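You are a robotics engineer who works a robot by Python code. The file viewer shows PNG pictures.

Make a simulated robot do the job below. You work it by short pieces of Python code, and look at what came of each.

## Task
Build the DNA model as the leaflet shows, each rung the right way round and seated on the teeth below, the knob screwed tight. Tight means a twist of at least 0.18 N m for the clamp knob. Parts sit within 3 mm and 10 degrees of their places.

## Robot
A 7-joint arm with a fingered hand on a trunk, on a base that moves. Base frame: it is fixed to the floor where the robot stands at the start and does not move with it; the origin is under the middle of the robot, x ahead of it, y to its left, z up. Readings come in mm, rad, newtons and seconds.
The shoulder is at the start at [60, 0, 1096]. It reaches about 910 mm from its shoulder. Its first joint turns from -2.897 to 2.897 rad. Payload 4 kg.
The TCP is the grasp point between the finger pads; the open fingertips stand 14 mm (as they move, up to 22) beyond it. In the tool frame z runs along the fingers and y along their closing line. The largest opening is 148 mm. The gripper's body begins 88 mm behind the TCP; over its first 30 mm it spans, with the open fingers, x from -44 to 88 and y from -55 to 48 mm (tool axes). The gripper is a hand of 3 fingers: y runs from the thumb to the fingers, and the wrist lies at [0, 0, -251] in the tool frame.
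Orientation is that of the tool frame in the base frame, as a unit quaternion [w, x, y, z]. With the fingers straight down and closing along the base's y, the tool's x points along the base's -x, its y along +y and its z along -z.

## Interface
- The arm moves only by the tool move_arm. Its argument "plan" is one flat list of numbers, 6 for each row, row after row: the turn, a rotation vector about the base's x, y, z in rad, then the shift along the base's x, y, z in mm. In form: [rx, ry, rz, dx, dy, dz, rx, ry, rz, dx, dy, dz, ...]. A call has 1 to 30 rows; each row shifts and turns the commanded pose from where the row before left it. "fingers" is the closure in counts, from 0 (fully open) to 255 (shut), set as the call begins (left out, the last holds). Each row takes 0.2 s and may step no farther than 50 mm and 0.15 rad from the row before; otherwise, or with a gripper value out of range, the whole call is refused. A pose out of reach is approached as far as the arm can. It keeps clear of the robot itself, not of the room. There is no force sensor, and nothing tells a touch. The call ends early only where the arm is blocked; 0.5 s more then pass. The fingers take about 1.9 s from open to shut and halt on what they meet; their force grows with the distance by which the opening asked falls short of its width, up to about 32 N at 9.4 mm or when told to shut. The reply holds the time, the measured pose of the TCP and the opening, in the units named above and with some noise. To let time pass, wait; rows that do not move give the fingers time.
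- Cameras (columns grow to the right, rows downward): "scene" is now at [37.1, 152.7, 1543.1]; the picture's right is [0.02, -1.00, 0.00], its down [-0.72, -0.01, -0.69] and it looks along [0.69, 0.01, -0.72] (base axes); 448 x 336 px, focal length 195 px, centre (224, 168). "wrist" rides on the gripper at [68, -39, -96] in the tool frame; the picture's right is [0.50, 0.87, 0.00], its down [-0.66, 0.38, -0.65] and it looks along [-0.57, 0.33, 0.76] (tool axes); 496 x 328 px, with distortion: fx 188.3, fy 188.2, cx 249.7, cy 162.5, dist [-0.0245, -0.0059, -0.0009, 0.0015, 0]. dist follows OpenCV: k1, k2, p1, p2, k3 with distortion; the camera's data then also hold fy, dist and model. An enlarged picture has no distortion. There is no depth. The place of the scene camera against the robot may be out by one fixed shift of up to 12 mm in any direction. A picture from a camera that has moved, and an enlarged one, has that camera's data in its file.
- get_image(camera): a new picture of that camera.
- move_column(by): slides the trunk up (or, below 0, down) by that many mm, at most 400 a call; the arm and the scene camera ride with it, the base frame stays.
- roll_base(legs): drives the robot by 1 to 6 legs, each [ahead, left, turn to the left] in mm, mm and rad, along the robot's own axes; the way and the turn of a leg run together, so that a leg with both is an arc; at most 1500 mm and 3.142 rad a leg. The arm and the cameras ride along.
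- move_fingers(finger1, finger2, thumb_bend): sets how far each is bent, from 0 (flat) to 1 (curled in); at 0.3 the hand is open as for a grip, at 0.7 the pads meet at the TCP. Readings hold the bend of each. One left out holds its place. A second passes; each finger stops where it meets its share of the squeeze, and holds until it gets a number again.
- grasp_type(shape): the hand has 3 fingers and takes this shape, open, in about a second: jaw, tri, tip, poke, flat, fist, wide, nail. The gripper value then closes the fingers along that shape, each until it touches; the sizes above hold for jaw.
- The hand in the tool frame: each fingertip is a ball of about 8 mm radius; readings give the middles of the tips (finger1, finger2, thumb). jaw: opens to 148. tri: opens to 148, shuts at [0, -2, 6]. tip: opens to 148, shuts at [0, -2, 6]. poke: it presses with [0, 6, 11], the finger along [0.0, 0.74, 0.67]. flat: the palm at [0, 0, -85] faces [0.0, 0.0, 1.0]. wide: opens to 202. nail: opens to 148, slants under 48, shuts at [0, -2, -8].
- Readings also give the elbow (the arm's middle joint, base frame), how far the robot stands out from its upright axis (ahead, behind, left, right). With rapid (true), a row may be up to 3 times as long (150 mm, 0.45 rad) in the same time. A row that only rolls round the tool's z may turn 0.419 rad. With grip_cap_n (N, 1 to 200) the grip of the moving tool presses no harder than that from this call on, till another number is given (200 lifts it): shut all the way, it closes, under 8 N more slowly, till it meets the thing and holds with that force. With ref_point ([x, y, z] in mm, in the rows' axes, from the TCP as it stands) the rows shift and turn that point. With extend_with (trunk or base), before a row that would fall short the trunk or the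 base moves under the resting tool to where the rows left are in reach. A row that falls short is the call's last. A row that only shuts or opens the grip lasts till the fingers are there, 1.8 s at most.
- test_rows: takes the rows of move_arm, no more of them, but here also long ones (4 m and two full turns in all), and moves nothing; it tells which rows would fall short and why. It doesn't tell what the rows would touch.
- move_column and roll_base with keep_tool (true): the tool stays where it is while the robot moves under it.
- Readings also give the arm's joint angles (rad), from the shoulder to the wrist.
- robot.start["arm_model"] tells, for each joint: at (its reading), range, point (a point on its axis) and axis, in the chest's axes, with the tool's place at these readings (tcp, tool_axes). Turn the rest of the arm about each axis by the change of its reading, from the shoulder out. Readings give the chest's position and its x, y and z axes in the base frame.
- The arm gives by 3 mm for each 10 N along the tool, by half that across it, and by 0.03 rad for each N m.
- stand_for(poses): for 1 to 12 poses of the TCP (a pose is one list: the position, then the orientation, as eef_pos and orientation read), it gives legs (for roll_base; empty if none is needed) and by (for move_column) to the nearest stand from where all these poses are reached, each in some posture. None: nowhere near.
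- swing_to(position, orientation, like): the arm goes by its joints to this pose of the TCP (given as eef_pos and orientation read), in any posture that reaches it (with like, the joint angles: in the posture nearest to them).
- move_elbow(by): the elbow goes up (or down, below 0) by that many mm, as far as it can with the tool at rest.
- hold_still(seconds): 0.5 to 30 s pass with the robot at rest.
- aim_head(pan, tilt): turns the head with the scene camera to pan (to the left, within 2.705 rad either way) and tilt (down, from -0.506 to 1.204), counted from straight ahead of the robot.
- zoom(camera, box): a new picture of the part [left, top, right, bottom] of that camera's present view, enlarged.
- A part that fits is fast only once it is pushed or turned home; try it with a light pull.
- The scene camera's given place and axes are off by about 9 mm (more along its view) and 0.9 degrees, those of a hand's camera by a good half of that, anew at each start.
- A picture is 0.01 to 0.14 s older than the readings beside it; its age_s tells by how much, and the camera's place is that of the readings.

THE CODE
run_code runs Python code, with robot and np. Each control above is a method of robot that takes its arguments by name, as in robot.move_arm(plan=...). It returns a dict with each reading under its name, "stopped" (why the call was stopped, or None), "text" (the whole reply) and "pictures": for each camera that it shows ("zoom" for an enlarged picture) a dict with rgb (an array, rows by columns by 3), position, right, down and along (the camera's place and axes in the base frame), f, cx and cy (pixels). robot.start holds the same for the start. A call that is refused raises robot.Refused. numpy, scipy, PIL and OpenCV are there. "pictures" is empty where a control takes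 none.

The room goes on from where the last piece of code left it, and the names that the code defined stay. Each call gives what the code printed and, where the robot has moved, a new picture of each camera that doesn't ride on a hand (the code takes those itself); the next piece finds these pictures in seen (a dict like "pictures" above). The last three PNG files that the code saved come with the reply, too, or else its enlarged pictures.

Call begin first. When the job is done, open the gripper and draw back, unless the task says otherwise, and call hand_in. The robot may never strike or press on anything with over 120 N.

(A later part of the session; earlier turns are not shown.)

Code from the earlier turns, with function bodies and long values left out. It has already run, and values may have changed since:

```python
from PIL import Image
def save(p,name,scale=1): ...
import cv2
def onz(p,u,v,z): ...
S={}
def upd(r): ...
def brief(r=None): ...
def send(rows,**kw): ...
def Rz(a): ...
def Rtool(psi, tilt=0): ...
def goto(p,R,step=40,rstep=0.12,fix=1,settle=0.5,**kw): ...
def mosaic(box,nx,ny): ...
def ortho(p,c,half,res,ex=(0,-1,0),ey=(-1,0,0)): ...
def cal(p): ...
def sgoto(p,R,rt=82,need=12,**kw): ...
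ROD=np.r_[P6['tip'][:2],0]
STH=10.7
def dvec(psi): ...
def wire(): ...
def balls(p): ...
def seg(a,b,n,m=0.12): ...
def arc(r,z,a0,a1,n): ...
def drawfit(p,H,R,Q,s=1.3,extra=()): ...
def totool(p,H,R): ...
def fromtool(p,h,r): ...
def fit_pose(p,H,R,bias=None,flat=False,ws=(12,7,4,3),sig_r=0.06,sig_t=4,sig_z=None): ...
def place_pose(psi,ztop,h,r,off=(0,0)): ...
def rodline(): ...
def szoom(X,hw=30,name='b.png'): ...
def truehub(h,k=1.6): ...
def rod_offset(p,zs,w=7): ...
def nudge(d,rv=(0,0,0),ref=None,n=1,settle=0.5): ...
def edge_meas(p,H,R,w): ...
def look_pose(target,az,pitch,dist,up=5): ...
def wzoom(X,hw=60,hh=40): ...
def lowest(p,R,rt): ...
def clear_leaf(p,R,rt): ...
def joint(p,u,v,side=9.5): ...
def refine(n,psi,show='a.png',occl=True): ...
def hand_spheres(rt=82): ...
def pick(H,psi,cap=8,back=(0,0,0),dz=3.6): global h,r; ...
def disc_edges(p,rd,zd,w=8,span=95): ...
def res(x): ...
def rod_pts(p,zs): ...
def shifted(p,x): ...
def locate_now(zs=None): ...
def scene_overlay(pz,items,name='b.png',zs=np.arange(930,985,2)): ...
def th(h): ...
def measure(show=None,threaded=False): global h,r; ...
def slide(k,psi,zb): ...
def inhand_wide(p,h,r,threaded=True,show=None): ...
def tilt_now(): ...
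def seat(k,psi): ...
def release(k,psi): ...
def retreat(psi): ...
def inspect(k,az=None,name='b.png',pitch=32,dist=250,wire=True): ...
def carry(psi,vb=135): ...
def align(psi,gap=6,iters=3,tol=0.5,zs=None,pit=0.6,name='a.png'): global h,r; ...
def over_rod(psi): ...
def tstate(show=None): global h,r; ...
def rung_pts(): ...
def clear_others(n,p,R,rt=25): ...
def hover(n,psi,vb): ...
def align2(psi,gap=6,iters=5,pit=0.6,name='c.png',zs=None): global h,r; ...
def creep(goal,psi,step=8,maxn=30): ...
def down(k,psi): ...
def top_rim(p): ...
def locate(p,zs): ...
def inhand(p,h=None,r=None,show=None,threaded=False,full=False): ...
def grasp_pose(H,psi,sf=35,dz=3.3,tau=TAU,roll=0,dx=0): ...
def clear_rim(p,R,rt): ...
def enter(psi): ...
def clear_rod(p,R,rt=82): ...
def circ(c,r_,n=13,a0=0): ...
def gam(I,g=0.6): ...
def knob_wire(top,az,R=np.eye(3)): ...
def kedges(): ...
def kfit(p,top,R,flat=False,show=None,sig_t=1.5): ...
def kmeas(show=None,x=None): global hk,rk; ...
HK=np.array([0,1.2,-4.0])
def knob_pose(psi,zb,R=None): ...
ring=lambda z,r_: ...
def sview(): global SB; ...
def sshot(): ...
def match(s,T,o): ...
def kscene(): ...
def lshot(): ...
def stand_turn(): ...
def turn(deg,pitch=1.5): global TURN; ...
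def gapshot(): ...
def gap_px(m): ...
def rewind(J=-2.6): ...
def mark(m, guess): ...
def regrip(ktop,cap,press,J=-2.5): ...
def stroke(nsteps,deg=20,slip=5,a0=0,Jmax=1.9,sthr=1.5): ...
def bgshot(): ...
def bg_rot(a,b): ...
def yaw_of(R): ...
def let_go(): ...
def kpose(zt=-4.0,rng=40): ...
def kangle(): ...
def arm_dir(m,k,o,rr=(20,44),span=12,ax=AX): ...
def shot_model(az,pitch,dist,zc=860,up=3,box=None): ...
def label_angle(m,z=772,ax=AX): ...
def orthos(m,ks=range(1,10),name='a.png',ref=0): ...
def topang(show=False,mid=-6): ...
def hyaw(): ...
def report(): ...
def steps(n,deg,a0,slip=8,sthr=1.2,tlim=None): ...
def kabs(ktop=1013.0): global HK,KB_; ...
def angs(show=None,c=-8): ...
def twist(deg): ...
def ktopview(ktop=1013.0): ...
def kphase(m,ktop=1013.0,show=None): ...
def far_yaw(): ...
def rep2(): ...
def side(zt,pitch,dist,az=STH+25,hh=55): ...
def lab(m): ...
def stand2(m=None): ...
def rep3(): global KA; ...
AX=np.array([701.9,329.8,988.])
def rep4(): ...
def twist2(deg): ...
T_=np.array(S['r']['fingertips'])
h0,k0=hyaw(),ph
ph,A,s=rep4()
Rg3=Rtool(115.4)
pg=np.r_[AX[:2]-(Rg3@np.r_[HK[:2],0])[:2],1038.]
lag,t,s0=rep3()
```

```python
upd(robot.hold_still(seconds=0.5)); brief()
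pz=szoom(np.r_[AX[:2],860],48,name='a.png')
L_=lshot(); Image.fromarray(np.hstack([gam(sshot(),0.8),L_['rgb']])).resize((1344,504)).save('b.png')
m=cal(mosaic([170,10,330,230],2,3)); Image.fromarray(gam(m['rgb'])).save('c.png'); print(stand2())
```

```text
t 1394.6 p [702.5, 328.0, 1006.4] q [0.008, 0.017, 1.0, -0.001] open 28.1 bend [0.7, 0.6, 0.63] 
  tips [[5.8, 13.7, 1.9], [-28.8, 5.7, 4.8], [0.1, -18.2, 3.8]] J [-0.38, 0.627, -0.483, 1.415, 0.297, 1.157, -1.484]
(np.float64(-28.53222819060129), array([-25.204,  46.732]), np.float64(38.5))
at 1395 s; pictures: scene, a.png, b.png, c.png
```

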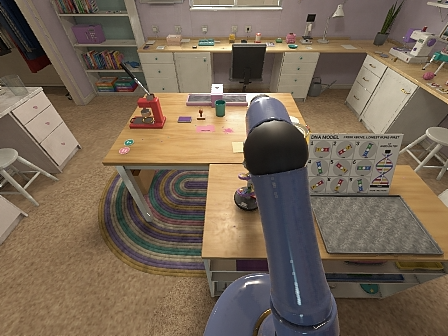

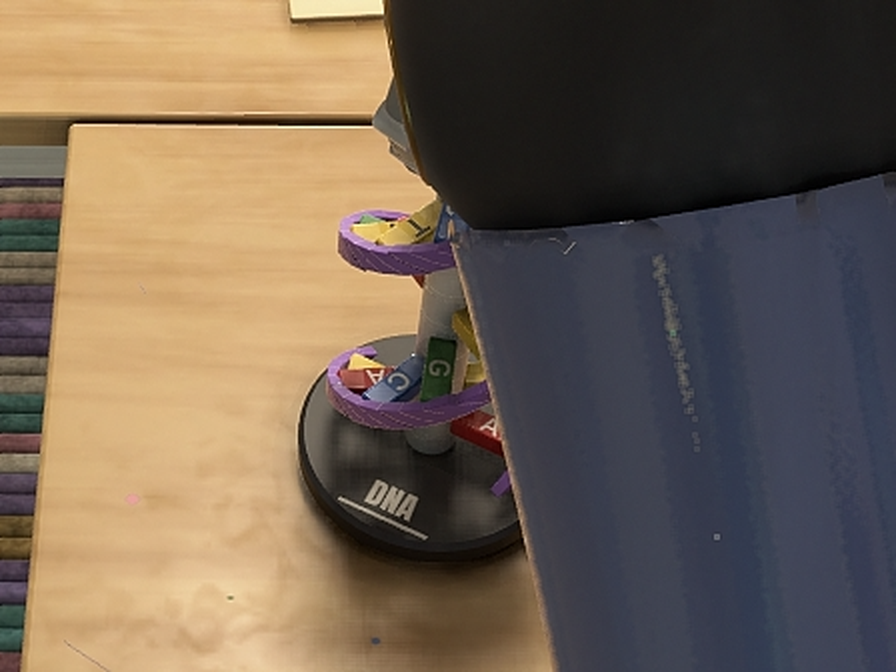

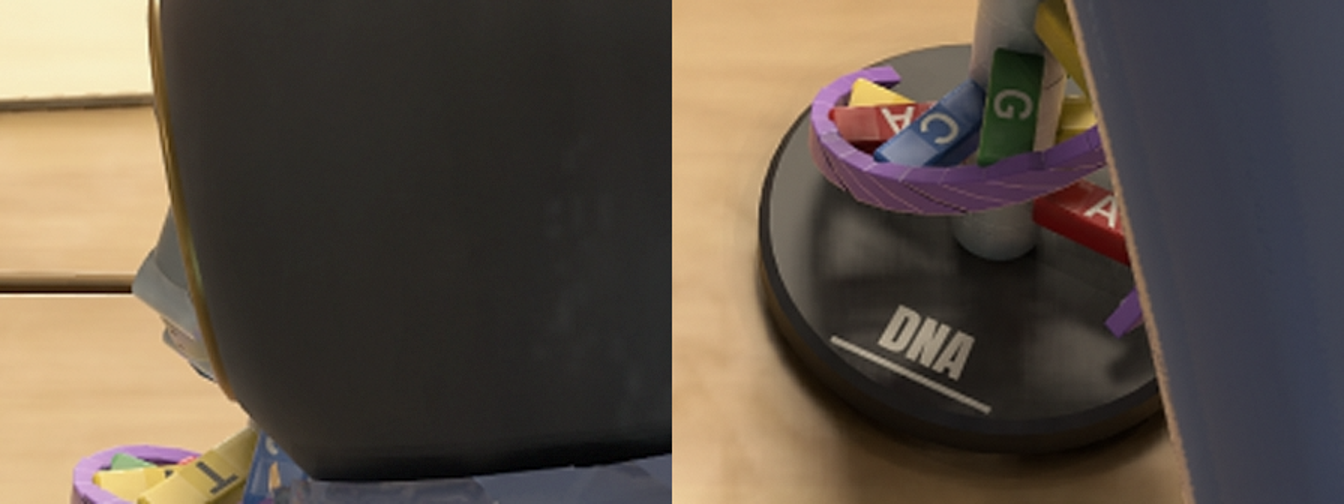

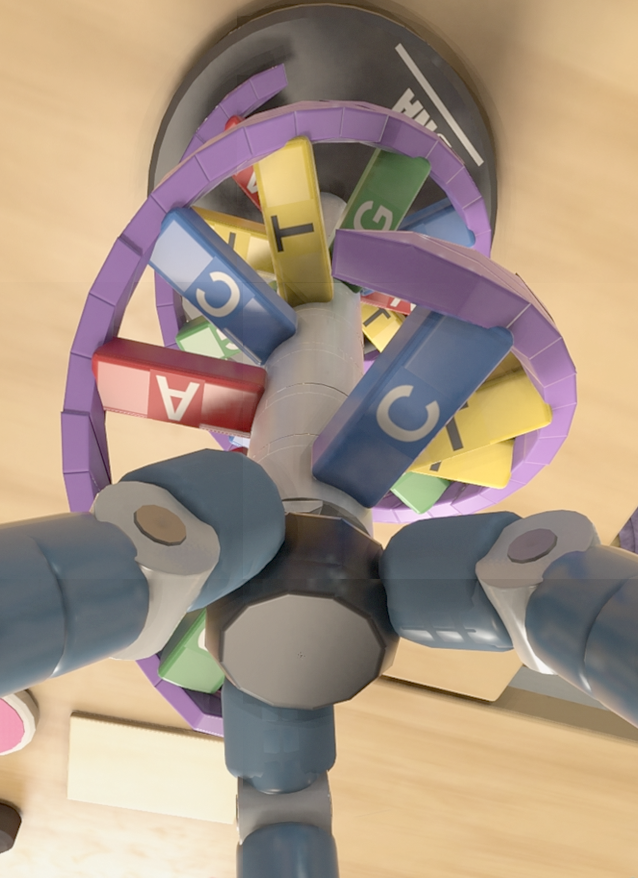

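```python
upd(robot.move_arm(plan=[0,0,0,0,0,2.5]*3+[0]*18,fingers=135)); upd(robot.hold_still(seconds=1.0)); brief()
print(stand2())
nudge([0,0,45],n=5); brief()
L_=lshot(); pz=szoom(np.r_[AX[:2],860],48,name='a.png')
m=cal(mosaic([170,10,330,230],2,3)); Image.fromarray(gam(m['rgb'])).save('c.png'); print(stand2()); mc=m
```

```text
t 1397.8 p [700.5, 327.8, 1009.2] q [0.001, 0.02, 1.0, -0.002] open 69.3 bend [0.51, 0.51, 0.52] 
  tips [[36.0, 21.7, 6.2], [-36.9, 20.9, 6.3], [-0.3, -43.3, 6.3]] J [-0.38, 0.627, -0.483, 1.407, 0.295, 1.18, -1.473]
(np.float64(-28.517422220094915), array([-25.126,  46.638]), np.float64(38.0))
t 1399.7 p [699.5, 328.2, 1054.3] q [0.001, 0.02, 1.0, -0.002] open 69.3 bend [0.51, 0.51, 0.52] 
  tips [[36.0, 21.7, 6.2], [-36.9, 20.9, 6.3], [-0.3, -43.3, 6.3]] J [-0.391, 0.592, -0.513, 1.318, 0.284, 1.304, -1.461]
(np.float64(-28.515307558431605), array([-25.196,  46.628]), np.float64(38.25))
at 1400 s; pictures: scene, a.png, c.png
```

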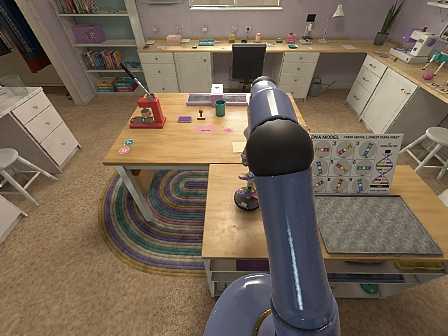

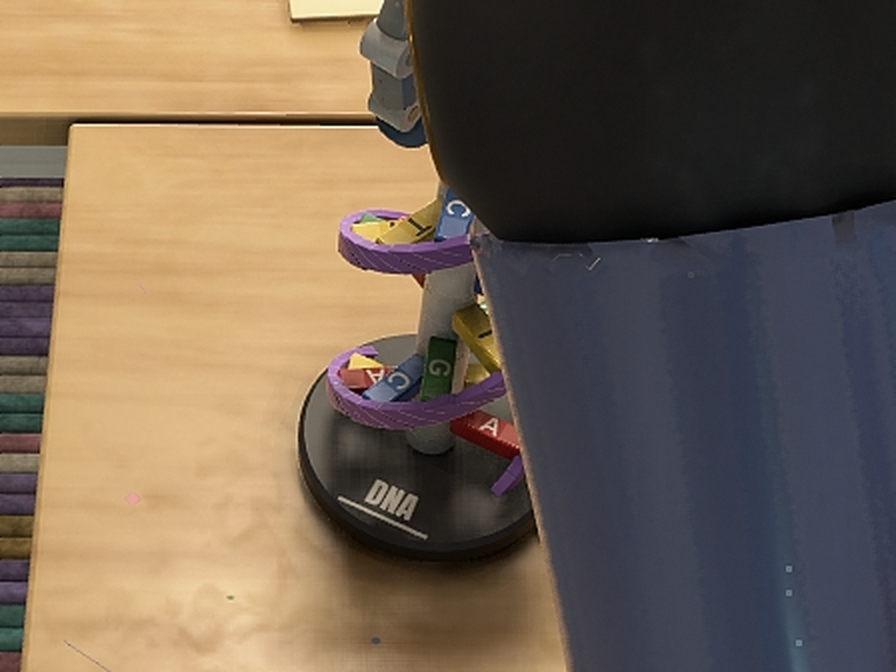

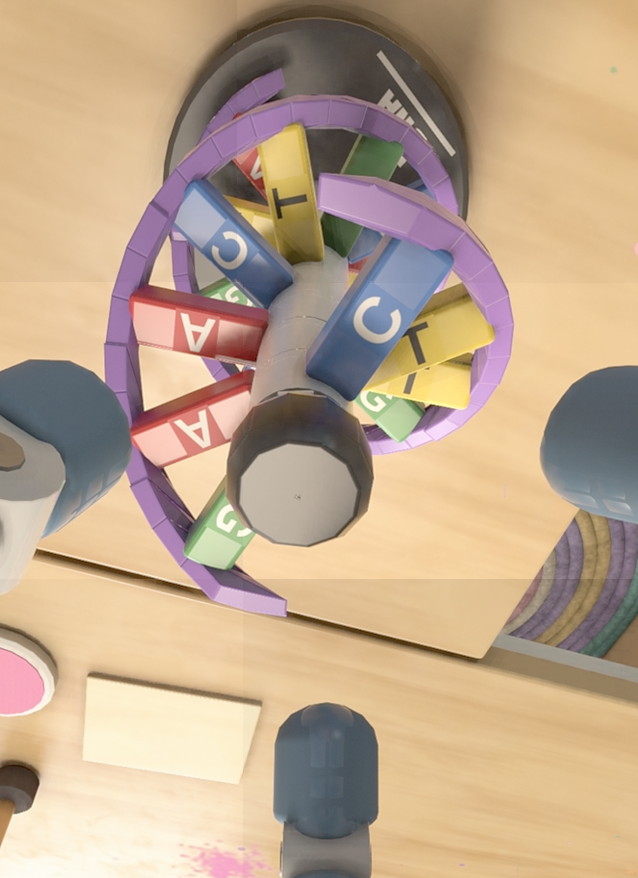

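```python
X=onz(mc,298,496,1013.0); print(X); AX=np.array([X[0]+0.7,X[1]+0.4,988.]); ROD=np.array(ROD,float); ROD[:2]=AX[:2]
ph,b,J=kphase(ktopview()); print('phase',ph,b)
for k,o in ((9,180),(9,0),(8,0),(7,0),(6,0),(5,0),(4,0)):
    print(k,o,[ (c,)+tuple(np.round([x[0][0]+c,x[1]+c,x[2]+c,x[0][1],x[0][2]],2)) for c in (-30,-5) for x in [arm_dir(mc,k,o+c,rr=(22,44),span=12,ax=AX)]])
T=[]
for z in (983.7,772):
    I=gam(ortho(mc,np.r_[AX[:2],z],80,0.25,ex=dvec(STH-90),ey=-dvec(STH))).copy(); cv2.drawMarker(I,(320,320),(0,255,255)); T.append(I)
Image.fromarray(np.hstack(T)).save('a.png'); Image.fromarray(J).save('b.png')
```

```text
[ 710.722  326.666 1013.   ]
phase 21.649780064111273 [ 1.652 21.5   -0.2   -0.2  ]
9 180 [(-30, np.float64(-33.75), np.float64(-33.75), np.float64(-33.75), np.float64(-5.9), np.float64(7.8)), (-5, np.float64(7.0), np.float64(7.0), np.float64(1.75), np.float64(-10.1), np.float64(6.2))]
9 0 [(-30, np.float64(-33.25), np.float64(-33.25), np.float64(-34.5), np.float64(-9.7), np.float64(5.2)), (-5, np.float64(-7.5), np.float64(-7.5), np.float64(5.0), np.float64(-11.7), np.float64(11.8))]
8 0 [(-30, np.float64(-32.0), np.float64(-32.0), np.float64(-31.75), np.float64(-10.7), np.float64(5.6)), (-5, np.float64(0.25), np.float64(2.75), np.float64(-1.75), np.float64(-0.1), np.float64(-0.0))]
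7 0 [(-30, np.float64(-29.75), np.float64(-30.25), np.float64(-28.75), np.float64(-10.7), np.float64(5.5)), (-5, np.float64(4.25), np.float64(4.25), np.float64(1.5), np.float64(-3.2), np.float64(2.4))]
6 0 [(-30, np.float64(-27.25), np.float64(-27.25), np.float64(-27.25), np.float64(-9.1), np.float64(6.2)), (-5, np.float64(6.0), np.float64(6.0), np.float64(2.25), np.float64(-2.8), np.float64(3.0))]
5 0 [(-30, np.float64(-26.0), np.float64(-26.0), np.float64(-26.5), np.float64(-7.5), np.float64(4.9)), (-5, np.float64(7.0), np.float64(7.0), np.float64(6.75), np.float64(-2.9), np.float64(0.4))]
4 0 [(-30, np.float64(-29.25), np.float64(-28.75), np.float64(-29.25), np.float64(-6.9), np.float64(8.0)), (-5, np.float64(7.0), np.float64(7.0), np.float64(7.0), np.float64(-4.6), np.float64(8.6))]
at 1400 s; pictures: a.png, b.png
```

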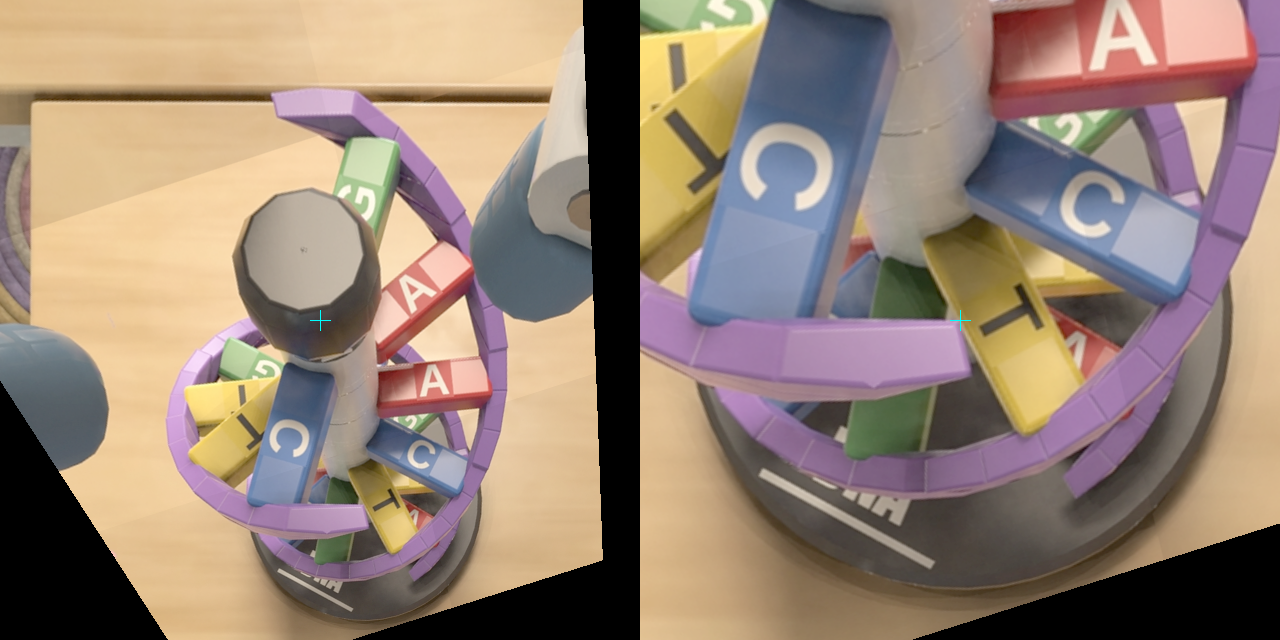

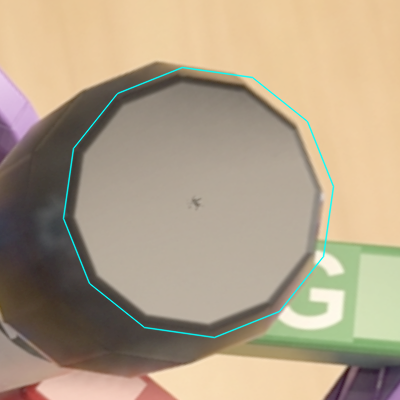

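```python
upd(robot.move_arm(plan=[0]*12,fingers=175))
Rg3=Rtool(81.6); pg=np.r_[AX[:2]-(Rg3@np.r_[HK[:2],0])[:2],1035.]; goto(pg,Rg3,step=10); print(kphase(ktopview())[:2])
pg[2]=1009; goto(pg,Rg3,step=8); brief()
for it in range(2):
    g,a,sc,m=kpose(S['p'][2]-1013); print('knob in tool',g,a,sc); d=S['R']@np.r_[g[:2]-HK[:2],0]
    if np.linalg.norm(d)<0.7: break
    nudge([0.7*d[0],0.7*d[1],0])
upd(robot.move_arm(plan=[0]*18,fingers=255,grip_cap_n=20)); upd(robot.hold_still(seconds=1.2)); brief()
b,m=kangle(); print(b,stand2())
for i in range(4):
    nudge([0,0,2],n=2); b,m=kangle(); print(S['p'],np.round(b,2),stand2(),S['r']['fingertips'])
Image.fromarray(gam(m['rgb'])).save('a.png'); Image.fromarray(lshot()['rgb']).resize((896,672)).save('b.png')
```

```text
(np.float64(21.31551691513816), array([ 1.642, 21.5  ,  1.1  ,  0.6  ]))
t 1405.3 p [711.6, 326.1, 1008.3] q [0.0, 0.073, 0.997, 0.001] open 46.1 bend [0.58, 0.58, 0.58] 
  tips [[27.1, 16.3, 5.8], [-27.1, 16.1, 6.3], [-1.2, -31.1, 5.8]] J [-0.368, 0.665, -0.503, 1.347, 0.325, 1.211, -1.391]
knob in tool [-0.328  1.535 -4.699] 1.0 1.8279850852377557
t 1407.9 p [711.8, 326.3, 1008.0] q [0.0, 0.073, 0.997, 0.001] open 27.0 bend [0.63, 0.62, 0.63] 
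  tips [[18.1, 9.8, 5.5], [-19.8, 11.4, 5.9], [0.0, -19.3, 4.9]] J [-0.368, 0.665, -0.503, 1.349, 0.326, 1.208, -1.393]
(np.float64(1.9073895572952237), np.float64(-1.0), np.float64(-1.2993259088748235), np.float64(1.996060871659519)) (np.float64(-28.70808844444625), array([-31.535,  54.52 ]), np.float64(39.0))
[ 711.6  326.1 1008.5] [ 1.81  0.   -1.18  2.19] (np.float64(-28.69211516462826), array([-31.498,  54.486]), np.float64(39.25)) [[17.9, 11.0, 4.7], [-19.8, 11.4, 5.9], [-0.3, -17.6, 4.1]]
[ 710.6  326.6 1009.7] [ 1.78  0.   -0.66  1.87] (np.float64(-28.597368418184306), array([-31.481,  54.376]), np.float64(39.0)) [[17.1, 11.0, 6.4], [-19.8, 11.4, 5.9], [-0.3, -17.6, 4.1]]
[ 711.6  326.  1010.5] [ 1.73  0.   -0.02  1.75] (np.float64(-27.826739679043133), array([-30.457,  54.497]), np.float64(41.25)) [[17.1, 11.0, 6.4], [-19.2, 12.6, 5.9], [-0.3, -17.6, 4.1]]
[ 711.3  327.2 1011.6] [ 1.75  0.   -0.4   1.71] (np.float64(-28.07865351182472), array([-30.993,  53.366]), np.float64(40.0)) [[17.1, 11.0, 6.4], [-19.2, 12.6, 5.9], [-0.3, -17.6, 4.1]]
at 1413 s; pictures: scene, a.png, b.png
```

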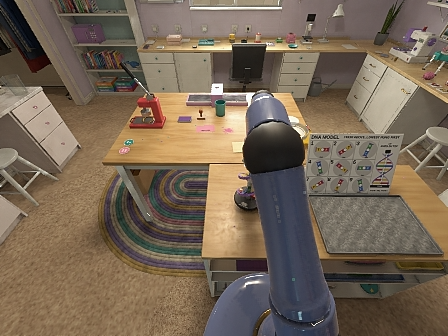

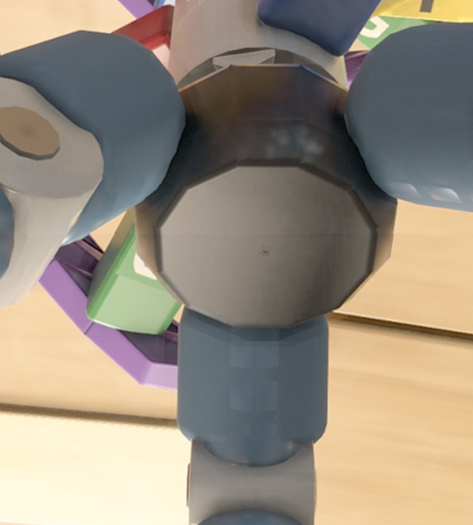

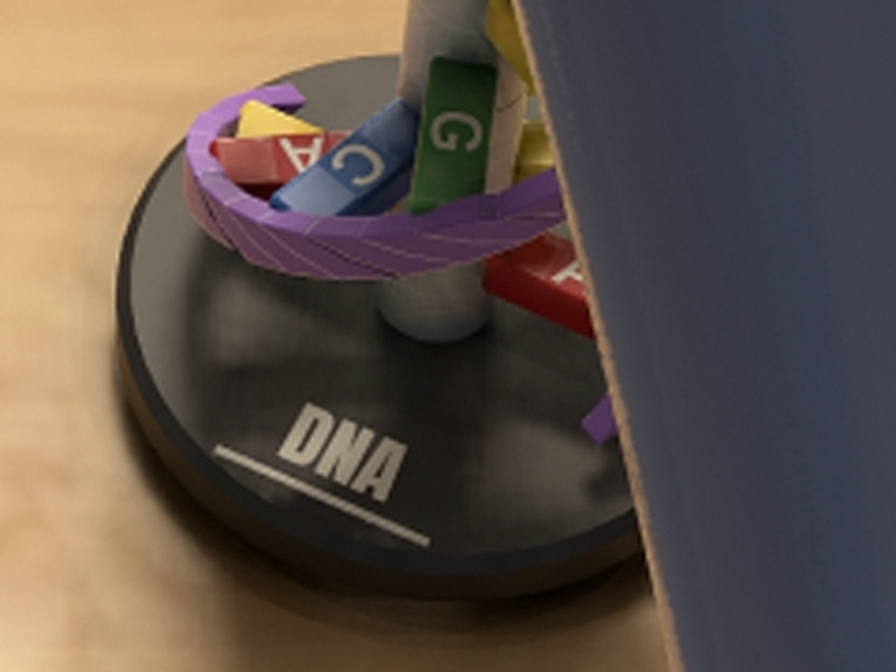

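```python
nudge([0,0,1.5],n=2); print(stand2())
for i in range(4):
    ref=S['R']@np.r_[HK[:2],0]; r_=send([[0,0,np.radians(7)/4,-2.0/4,0.6/4,0]]*4,ref_point=[float(x) for x in ref]); upd(robot.hold_still(seconds=0.5))
    b,m=kangle(); s=stand2(); print('hand %.1f'%hyaw(),np.round(b,2),'stand %.1f'%s[0],s[1].round(1),'hand-stand %.1f'%(hyaw()-s[0]),S['p'])
    if r_.get('stopped') or abs(hyaw()-s[0]-110)>3: break
Image.fromarray(gam(m['rgb'])).save('a.png'); Image.fromarray(lshot()['rgb']).resize((896,672)).save('b.png')
```

```text
(np.float64(-28.707322290025363), array([-31.373,  51.547]), np.float64(39.25))
hand 88.4 [ 1.72 -1.   -0.21  1.73] stand -21.9 [-27.7  56.3] hand-stand 110.3 [ 711.1  328.1 1014. ]
hand 95.5 [ 1.76  0.   -0.27  1.63] stand -13.9 [-21.2  60.5] hand-stand 109.4 [ 709.1  327.  1014.1]
hand 102.4 [ 1.68 -1.    0.12  1.4 ] stand -7.2 [-14.8  64. ] hand-stand 109.6 [ 706.7  328.6 1013.8]
hand 109.5 [ 1.7   0.   -0.02  1.75] stand -1.3 [-10.1  66.6] hand-stand 110.8 [ 704.5  328.7 1015.2]
at 1424 s; pictures: scene, a.png, b.png
```

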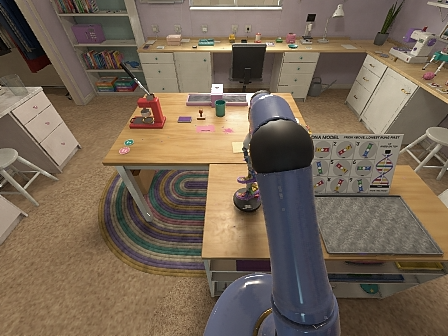

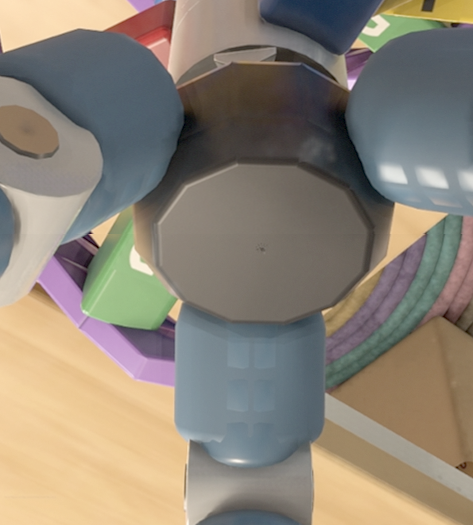

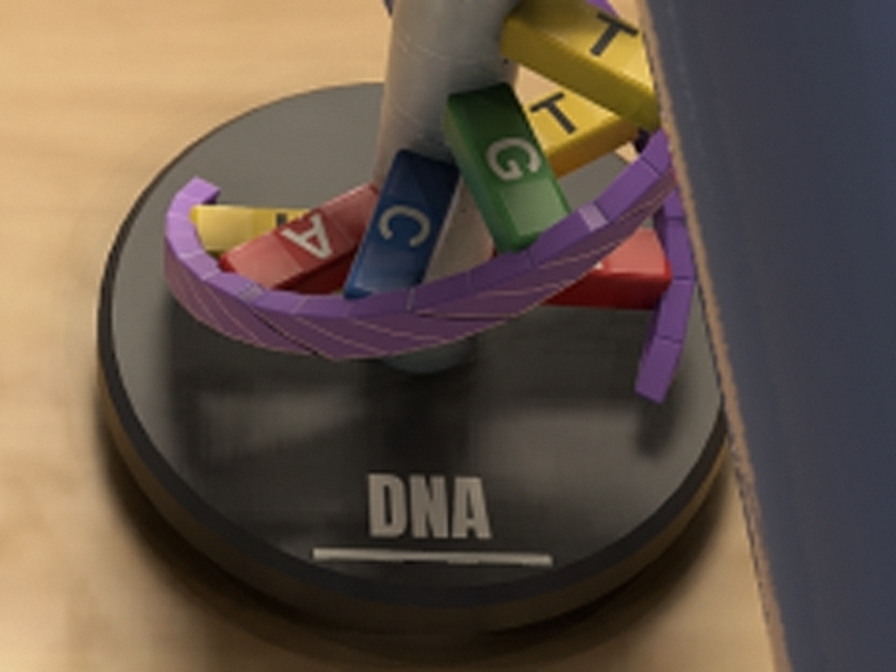

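```python
nudge([0,0,-10],n=12); print(S['p'],stand2())
upd(robot.move_arm(plan=[0]*12,fingers=150)); upd(robot.hold_still(seconds=1.0)); print(S['p'],stand2())
nudge([0,0,35],n=5); brief()
g=S['p']+S['R']@np.r_[HK[:2],0]; AX=np.array([g[0],g[1],988.]); ph,b,J=kphase(ktopview()); print(ph,b); AX[:2]+=b[2:4]; ROD[:2]=AX[:2]; print(AX)
s=stand2(); ph,b,J=kphase(ktopview()); print('stand',s[0],'knob phase',ph,b,'knob-stand',(ph-s[0])%30,'top-stand',topang()-s[0])
Image.fromarray(lshot()['rgb']).resize((896,672)).save('b.png')
```

```text
[ 704.5  327.  1009.6] (np.float64(-0.7763167982863539), array([-7.611, 69.235]), np.float64(49.0))
[ 703.2  326.9 1009. ] (np.float64(-0.6975259722474622), array([-7.714, 69.427]), np.float64(48.5))
t 1431.3 p [703.2, 328.0, 1043.8] q [0.0, -0.169, 0.986, 0.002] open 60.6 bend [0.54, 0.54, 0.53] 
  tips [[32.8, 19.5, 6.5], [-32.8, 18.4, 5.8], [-0.3, -37.7, 6.1]] J [-0.325, 0.595, -0.417, 1.328, 0.244, 1.265, -1.819]
18.86834627010262 [ 1.68 17.5   0.6  -1.2 ]
[703.4   327.931 988.   ]
stand -0.7004376121465068 knob phase 18.835830897812514 [ 1.68 17.5   0.   -0.1 ] knob-stand 19.536268509959022 top-stand -5.799562387853493
at 1431 s; pictures: scene, b.png
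```

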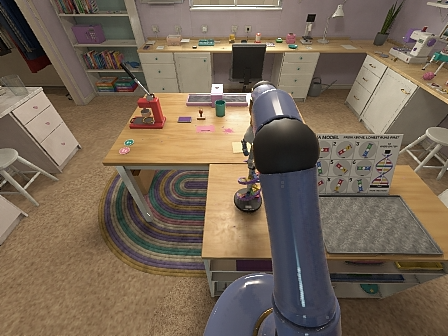

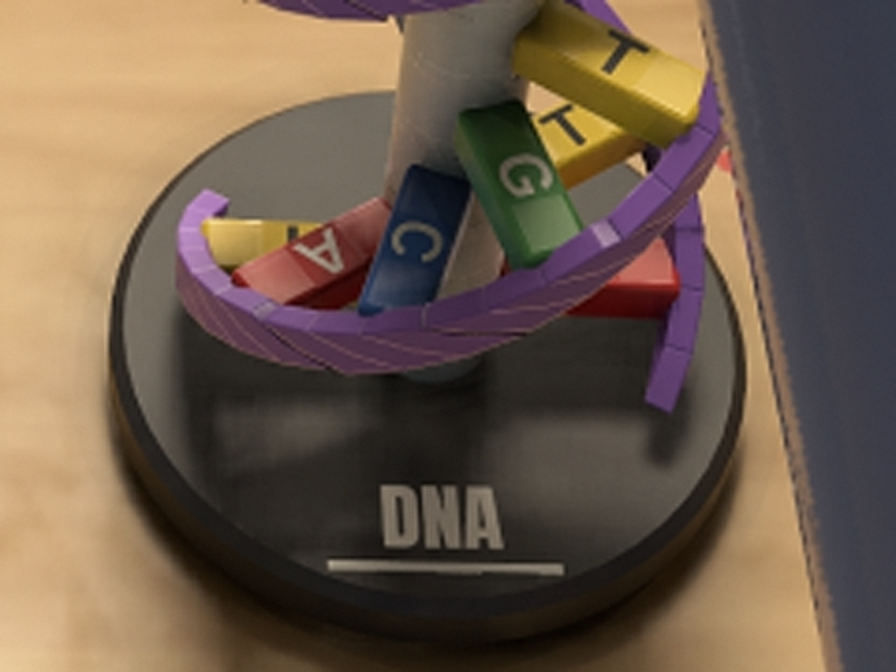

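```python
nudge([0,0,35],n=2)
KP=np.r_[AX[:2],992.]
p,R=look_pose(KP,STH+25,25,290,up=3); sgoto(p,R,rt=50,fix=0)
upd(robot.move_arm(plan=[0]*12,fingers=60))
s1=side(965,14,230,hh=46)
p,R=look_pose(np.r_[AX[:2],965],STH+25,22,300,up=3); sgoto(p,R,rt=76,fix=0)
s2=side(890,26,292,hh=36); s3=side(825,32,316,hh=34)
T=[lab(x) for x in (s1,s2,s3)]; T=[cv2.resize(x,None,fx=900/x.shape[0],fy=900/x.shape[0],interpolation=cv2.INTER_CUBIC) for x in T]
Image.fromarray(np.hstack(T)).save('a.png'); brief()
```

```text
[613.086 265.261 995.108] 37.89099855146742 every row is in reach
fingertips at the last pose, as now bent (base frame): [[564.0, 297.0, 972.0],
[574.867 237.798 969.482] 22.37999730453521 every row is in reach
fingertips at the last pose, as now bent (base frame): [[524.0, 266.0, 952.0],
[565.783 231.271 933.173] 23.815434664796804 every row is in reach
fingertips at the last pose, as now bent (base frame): [[513.0, 261.0, 917.0],
t 1442.5 p [567.6, 232.1, 935.0] q [0.145, -0.047, 0.984, 0.091] open 110.7 bend [0.4, 0.4, 0.41] 
  tips [[56.5, 31.7, 5.5], [-55.1, 32.6, 5.5], [-0.1, -64.6, 6.0]] J [-0.34, 0.229, -0.616, 2.374, 0.876, 0.452, -2.494]
at 1442 s; pictures: scene, a.png
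```

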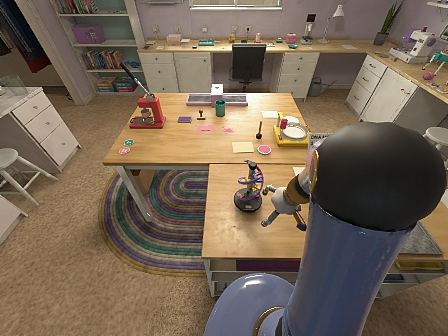

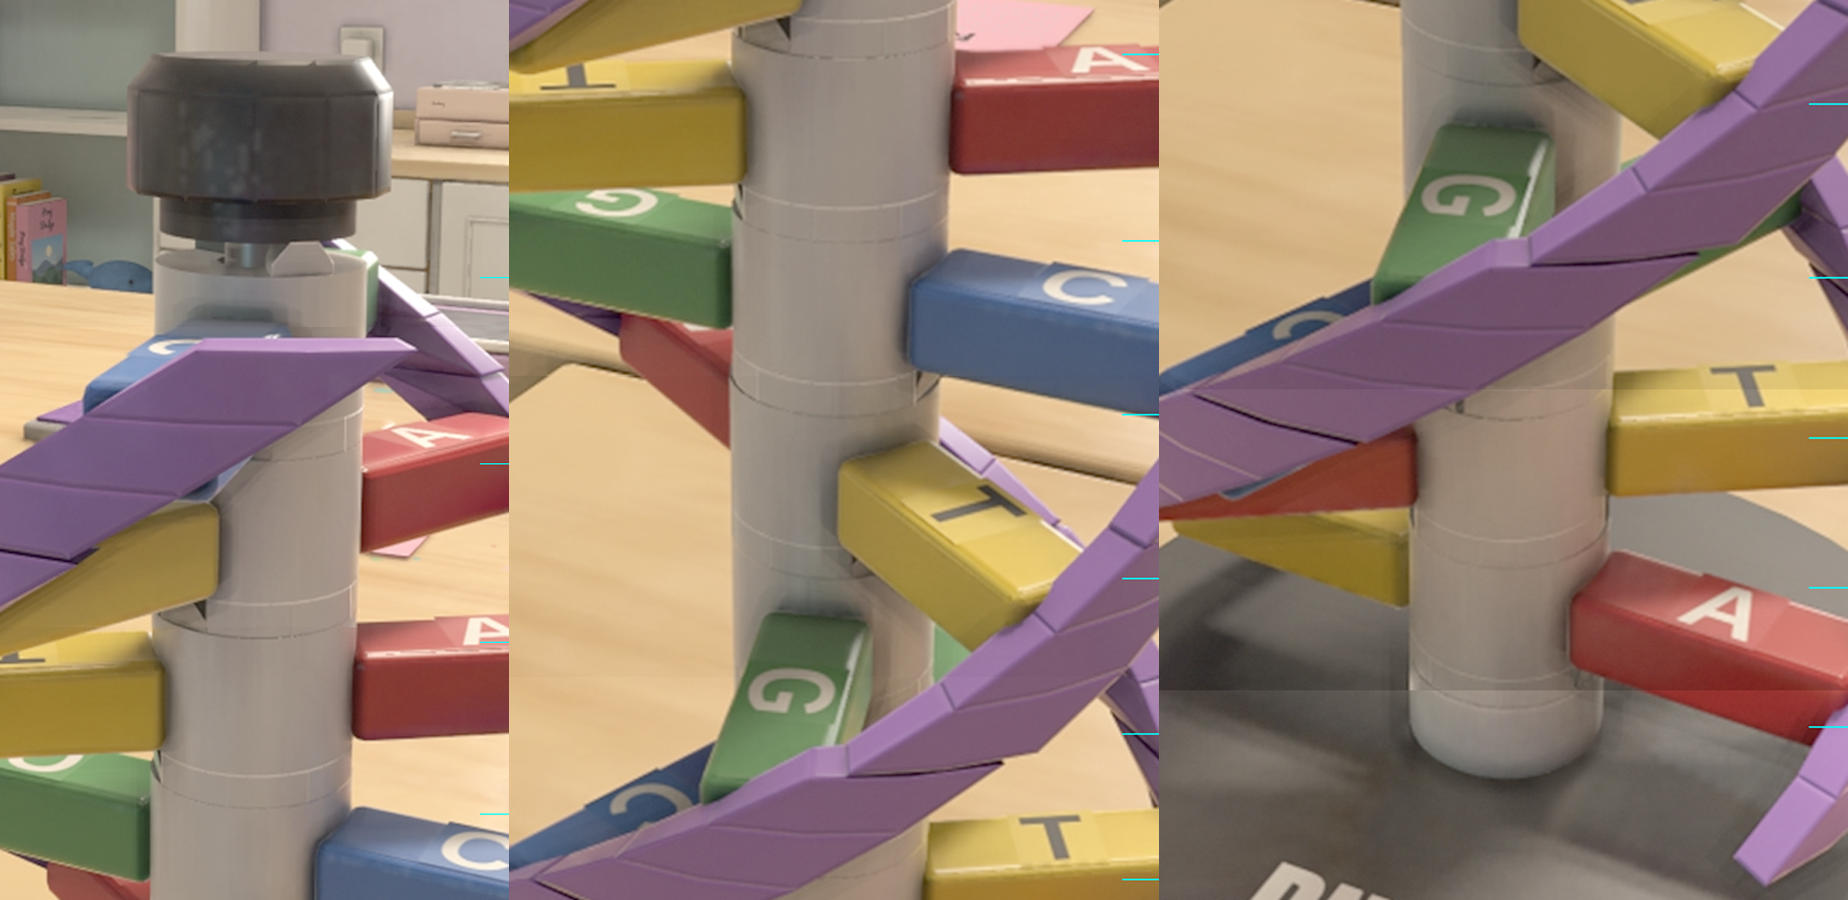

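```python
p,R=look_pose(np.r_[AX[:2],880],STH,52,320,up=3); sgoto(np.r_[S['p'][:2]+[-10,-10],1040],S['R'],rt=76,fix=0); sgoto(p,R,rt=76,fix=0)
mA=shot_model(STH,52,320,zc=880); la=label_angle(mA,ax=AX); print('label',la)
for k,o in ((9,180),(8,180),(7,180),(6,0),(5,0),(4,0),(3,0),(2,0),(1,0)):
    x=arm_dir(mA,k,o-2,rr=(22,42),span=9,ax=AX); print(k,np.round(np.array([x[0][0],x[1],x[2]])-2-la[0],1))
orthos(mA,name='b.png',ref=la[0])
Image.fromarray(gam(mA['rgb'],0.8)[::-1,::-1]).save('a.png')
upd(robot.move_arm(plan=[0]*12,fingers=0))
sgoto(np.r_[S['p'][:2]+[-40,0],1110],S['R'],rt=82,fix=0); sgoto(np.array([500,330,1130.]),S['R'],rt=82,fix=0); brief()
pz=robot.zoom(camera='scene',box=[305,125,405,200])['pictures']['zoom']; save(pz,'c.png',2)
```

```text
[ 581.727  306.781 1042.317] 37.096358744539884 every row is in reach
fingertips at the last pose, as now bent (base frame): [[539.0, 356.0, 1036.0], [644.0, 320.0, 103
t 1448.0 p [582.7, 307.6, 1044.3] q [-0.001, 0.167, 0.986, -0.001] open 110.7 bend [0.4, 0.4, 0.41] 
  tips [[56.5, 31.7, 5.5], [-55.1, 32.6, 5.5], [-0.1, -64.6, 6.0]] J [-0.578, 0.244, -0.564, 1.862, 0.143, 1.079, -1.082]
label (np.float64(-0.9143725321558184), np.float64(-53.78864986777588), np.float64(0.037420878254277555))
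9 [-5.1 -5.6 -4.8]
8 [-3.1 -2.6 -3.1]
7 [-0.8 -0.8 -6.1]
6 [-3.6 -3.6 -3.8]
5 [3.9 3.4 5.9]
4 [-1.6 -2.6 -1.1]
3 [-0.6 -0.1 -1.1]
2 [-4.1 -3.8 -6.1]
1 [-2.6 -2.3 -3.1]
t 1451.8 p [500.8, 327.4, 1130.1] q [0.0, 0.167, 0.986, -0.002] open 148.0 bend [0.29, 0.3, 0.3] 
  tips [[71.4, 40.8, 5.5], [-71.1, 40.4, 6.6], [-0.5, -82.2, 5.0]] J [-0.71, -0.065, -0.471, 1.908, -0.033, 1.293, -0.792]
at 1452 s; pictures: scene, b.png, a.png, c.png
```

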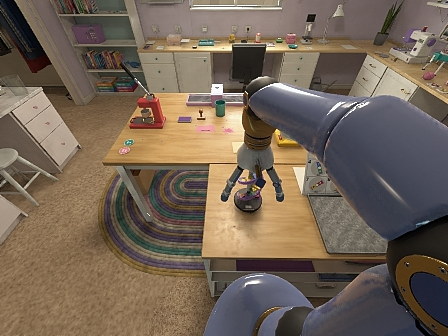

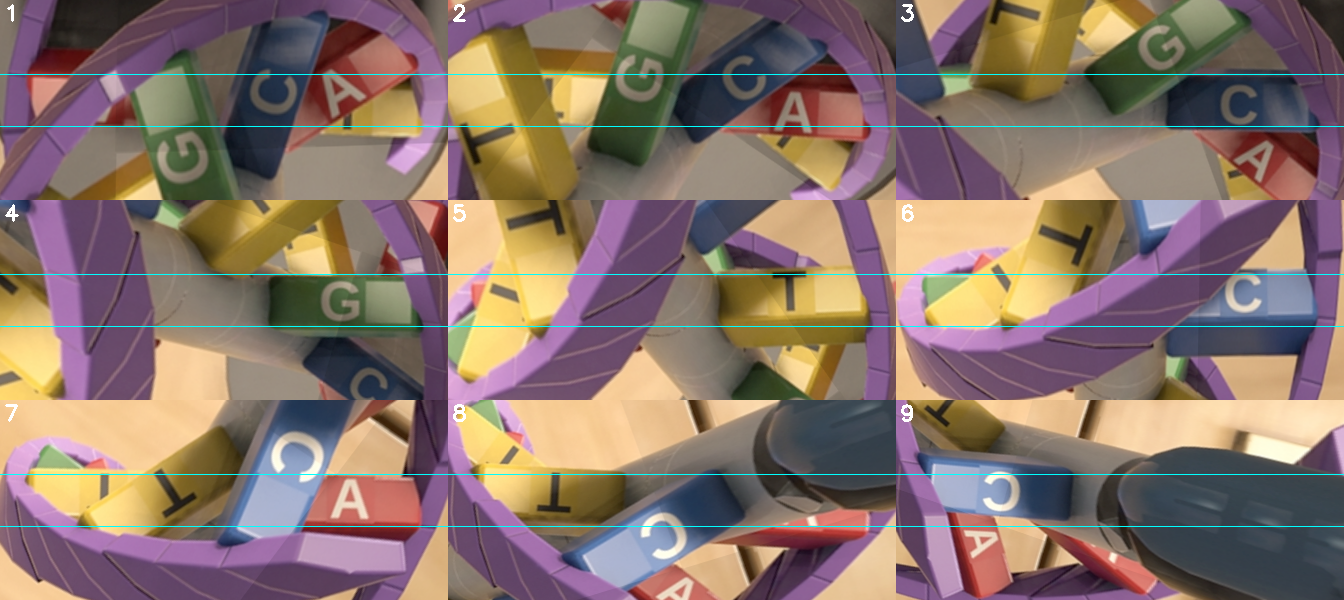

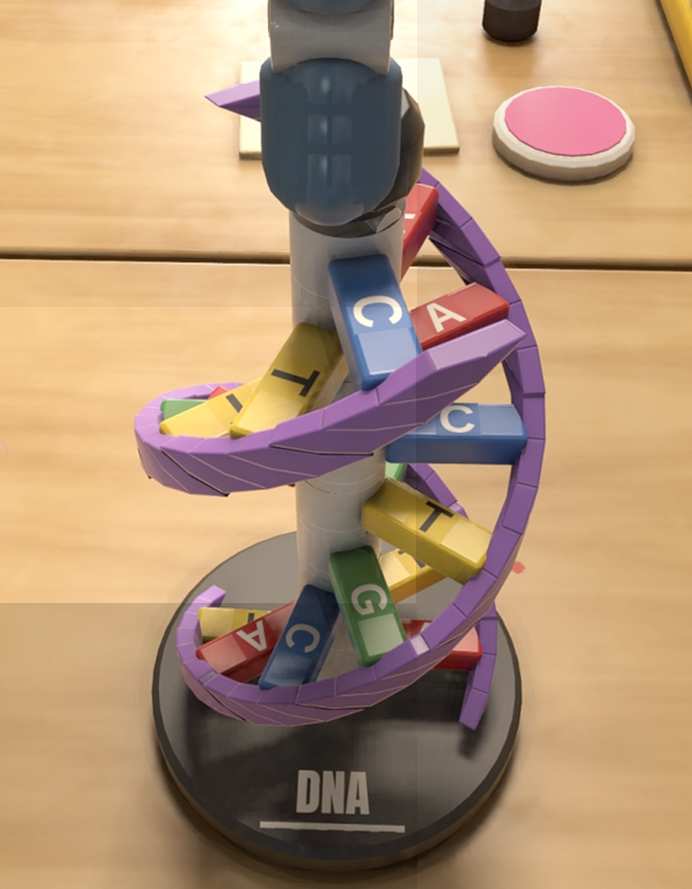

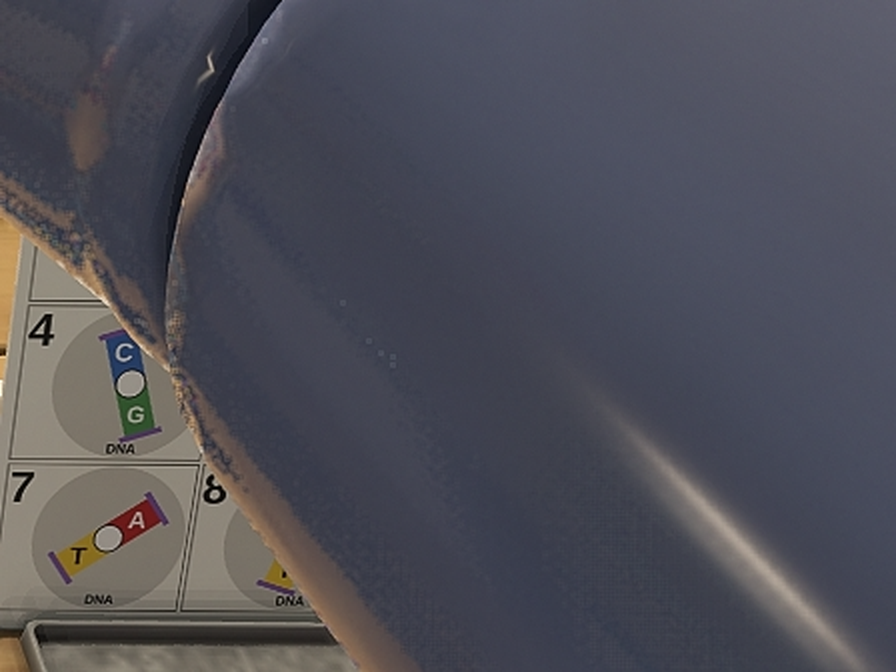

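```python
R_=Rz(np.radians(-35))@S['R']; sgoto(np.array([520,200,1130.]),R_,rt=82,fix=0); brief()
w=robot.get_image(camera='wrist')['pictures']['wrist']; Image.fromarray(w['rgb'][::-1,::-1]).resize((992,656)).save('a.png')
szoom(np.r_[AX[:2],880],45,name='b.png')
p_=robot.get_image(camera='scene')['pictures']['scene']; XL=onz(p_,352,196,762); print(XL)
m=wzoom(XL+[30,0,90],75,55); Image.fromarray(m['rgb'][::-1,::-1]).resize((1240,820),Image.BICUBIC).save('c.png')
```

```text
t 1454.0 p [517.9, 200.2, 1129.3] q [0.002, 0.455, 0.891, -0.002] open 148.0 bend [0.29, 0.3, 0.3] 
  tips [[71.4, 40.8, 5.5], [-71.1, 40.4, 6.6], [-0.5, -82.2, 5.0]] J [-0.499, -0.115, -0.616, 1.948, -0.073, 1.286, -0.524]
[ 821.777 -169.998  762.   ]
at 1454 s; pictures: scene, a.png, b.png, c.png
```

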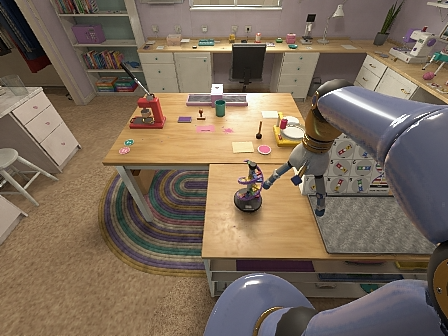

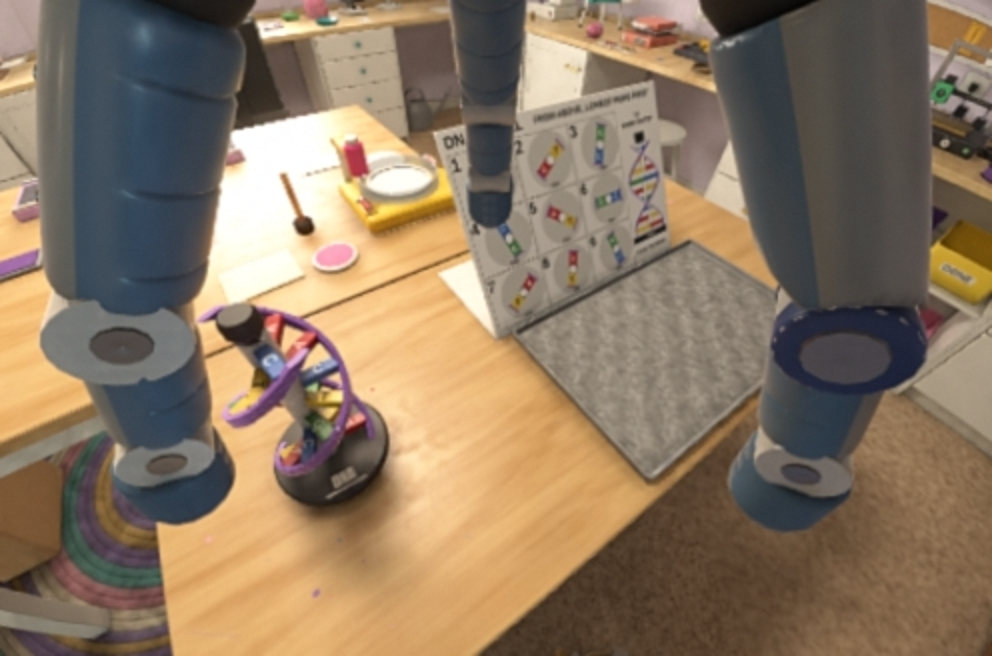

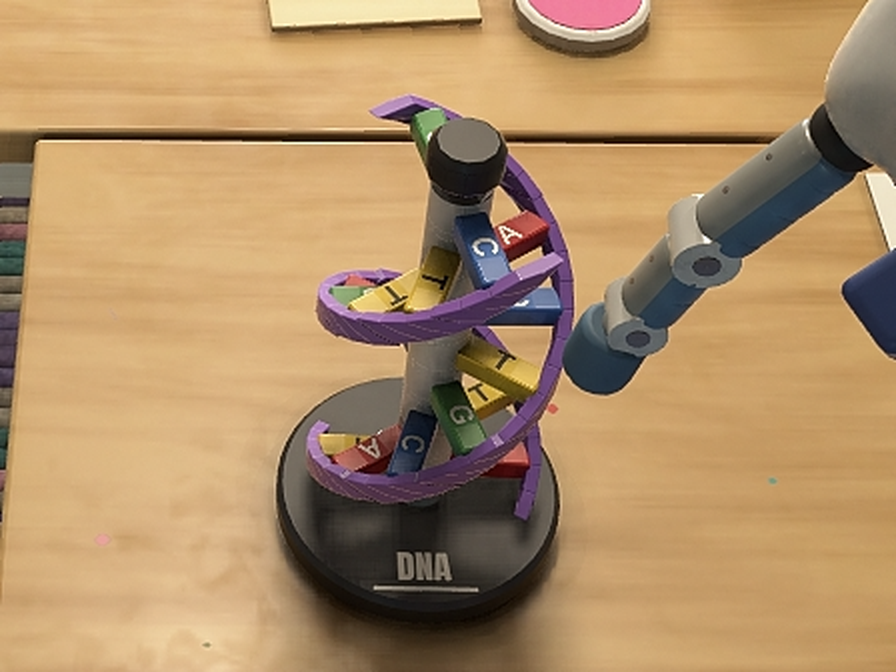

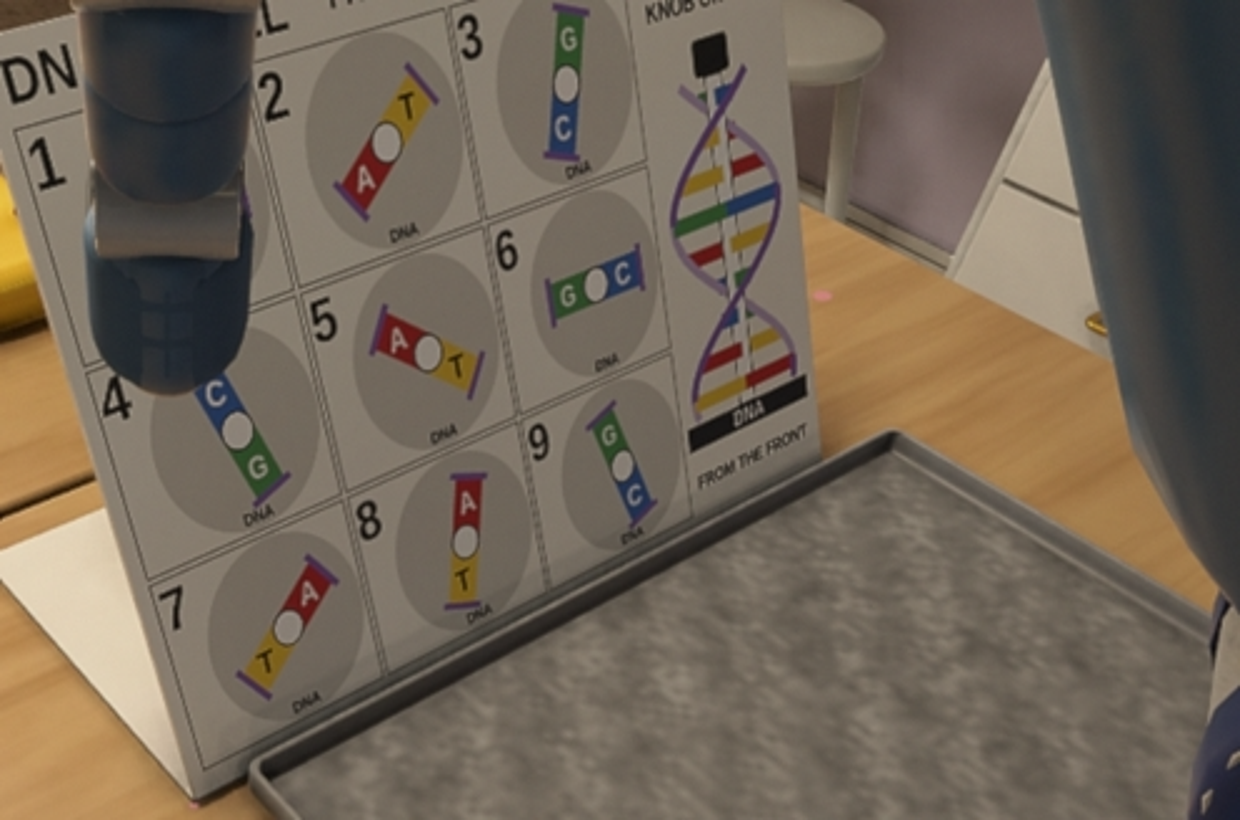

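Request:
hand_in()

```text
Handed in.
```

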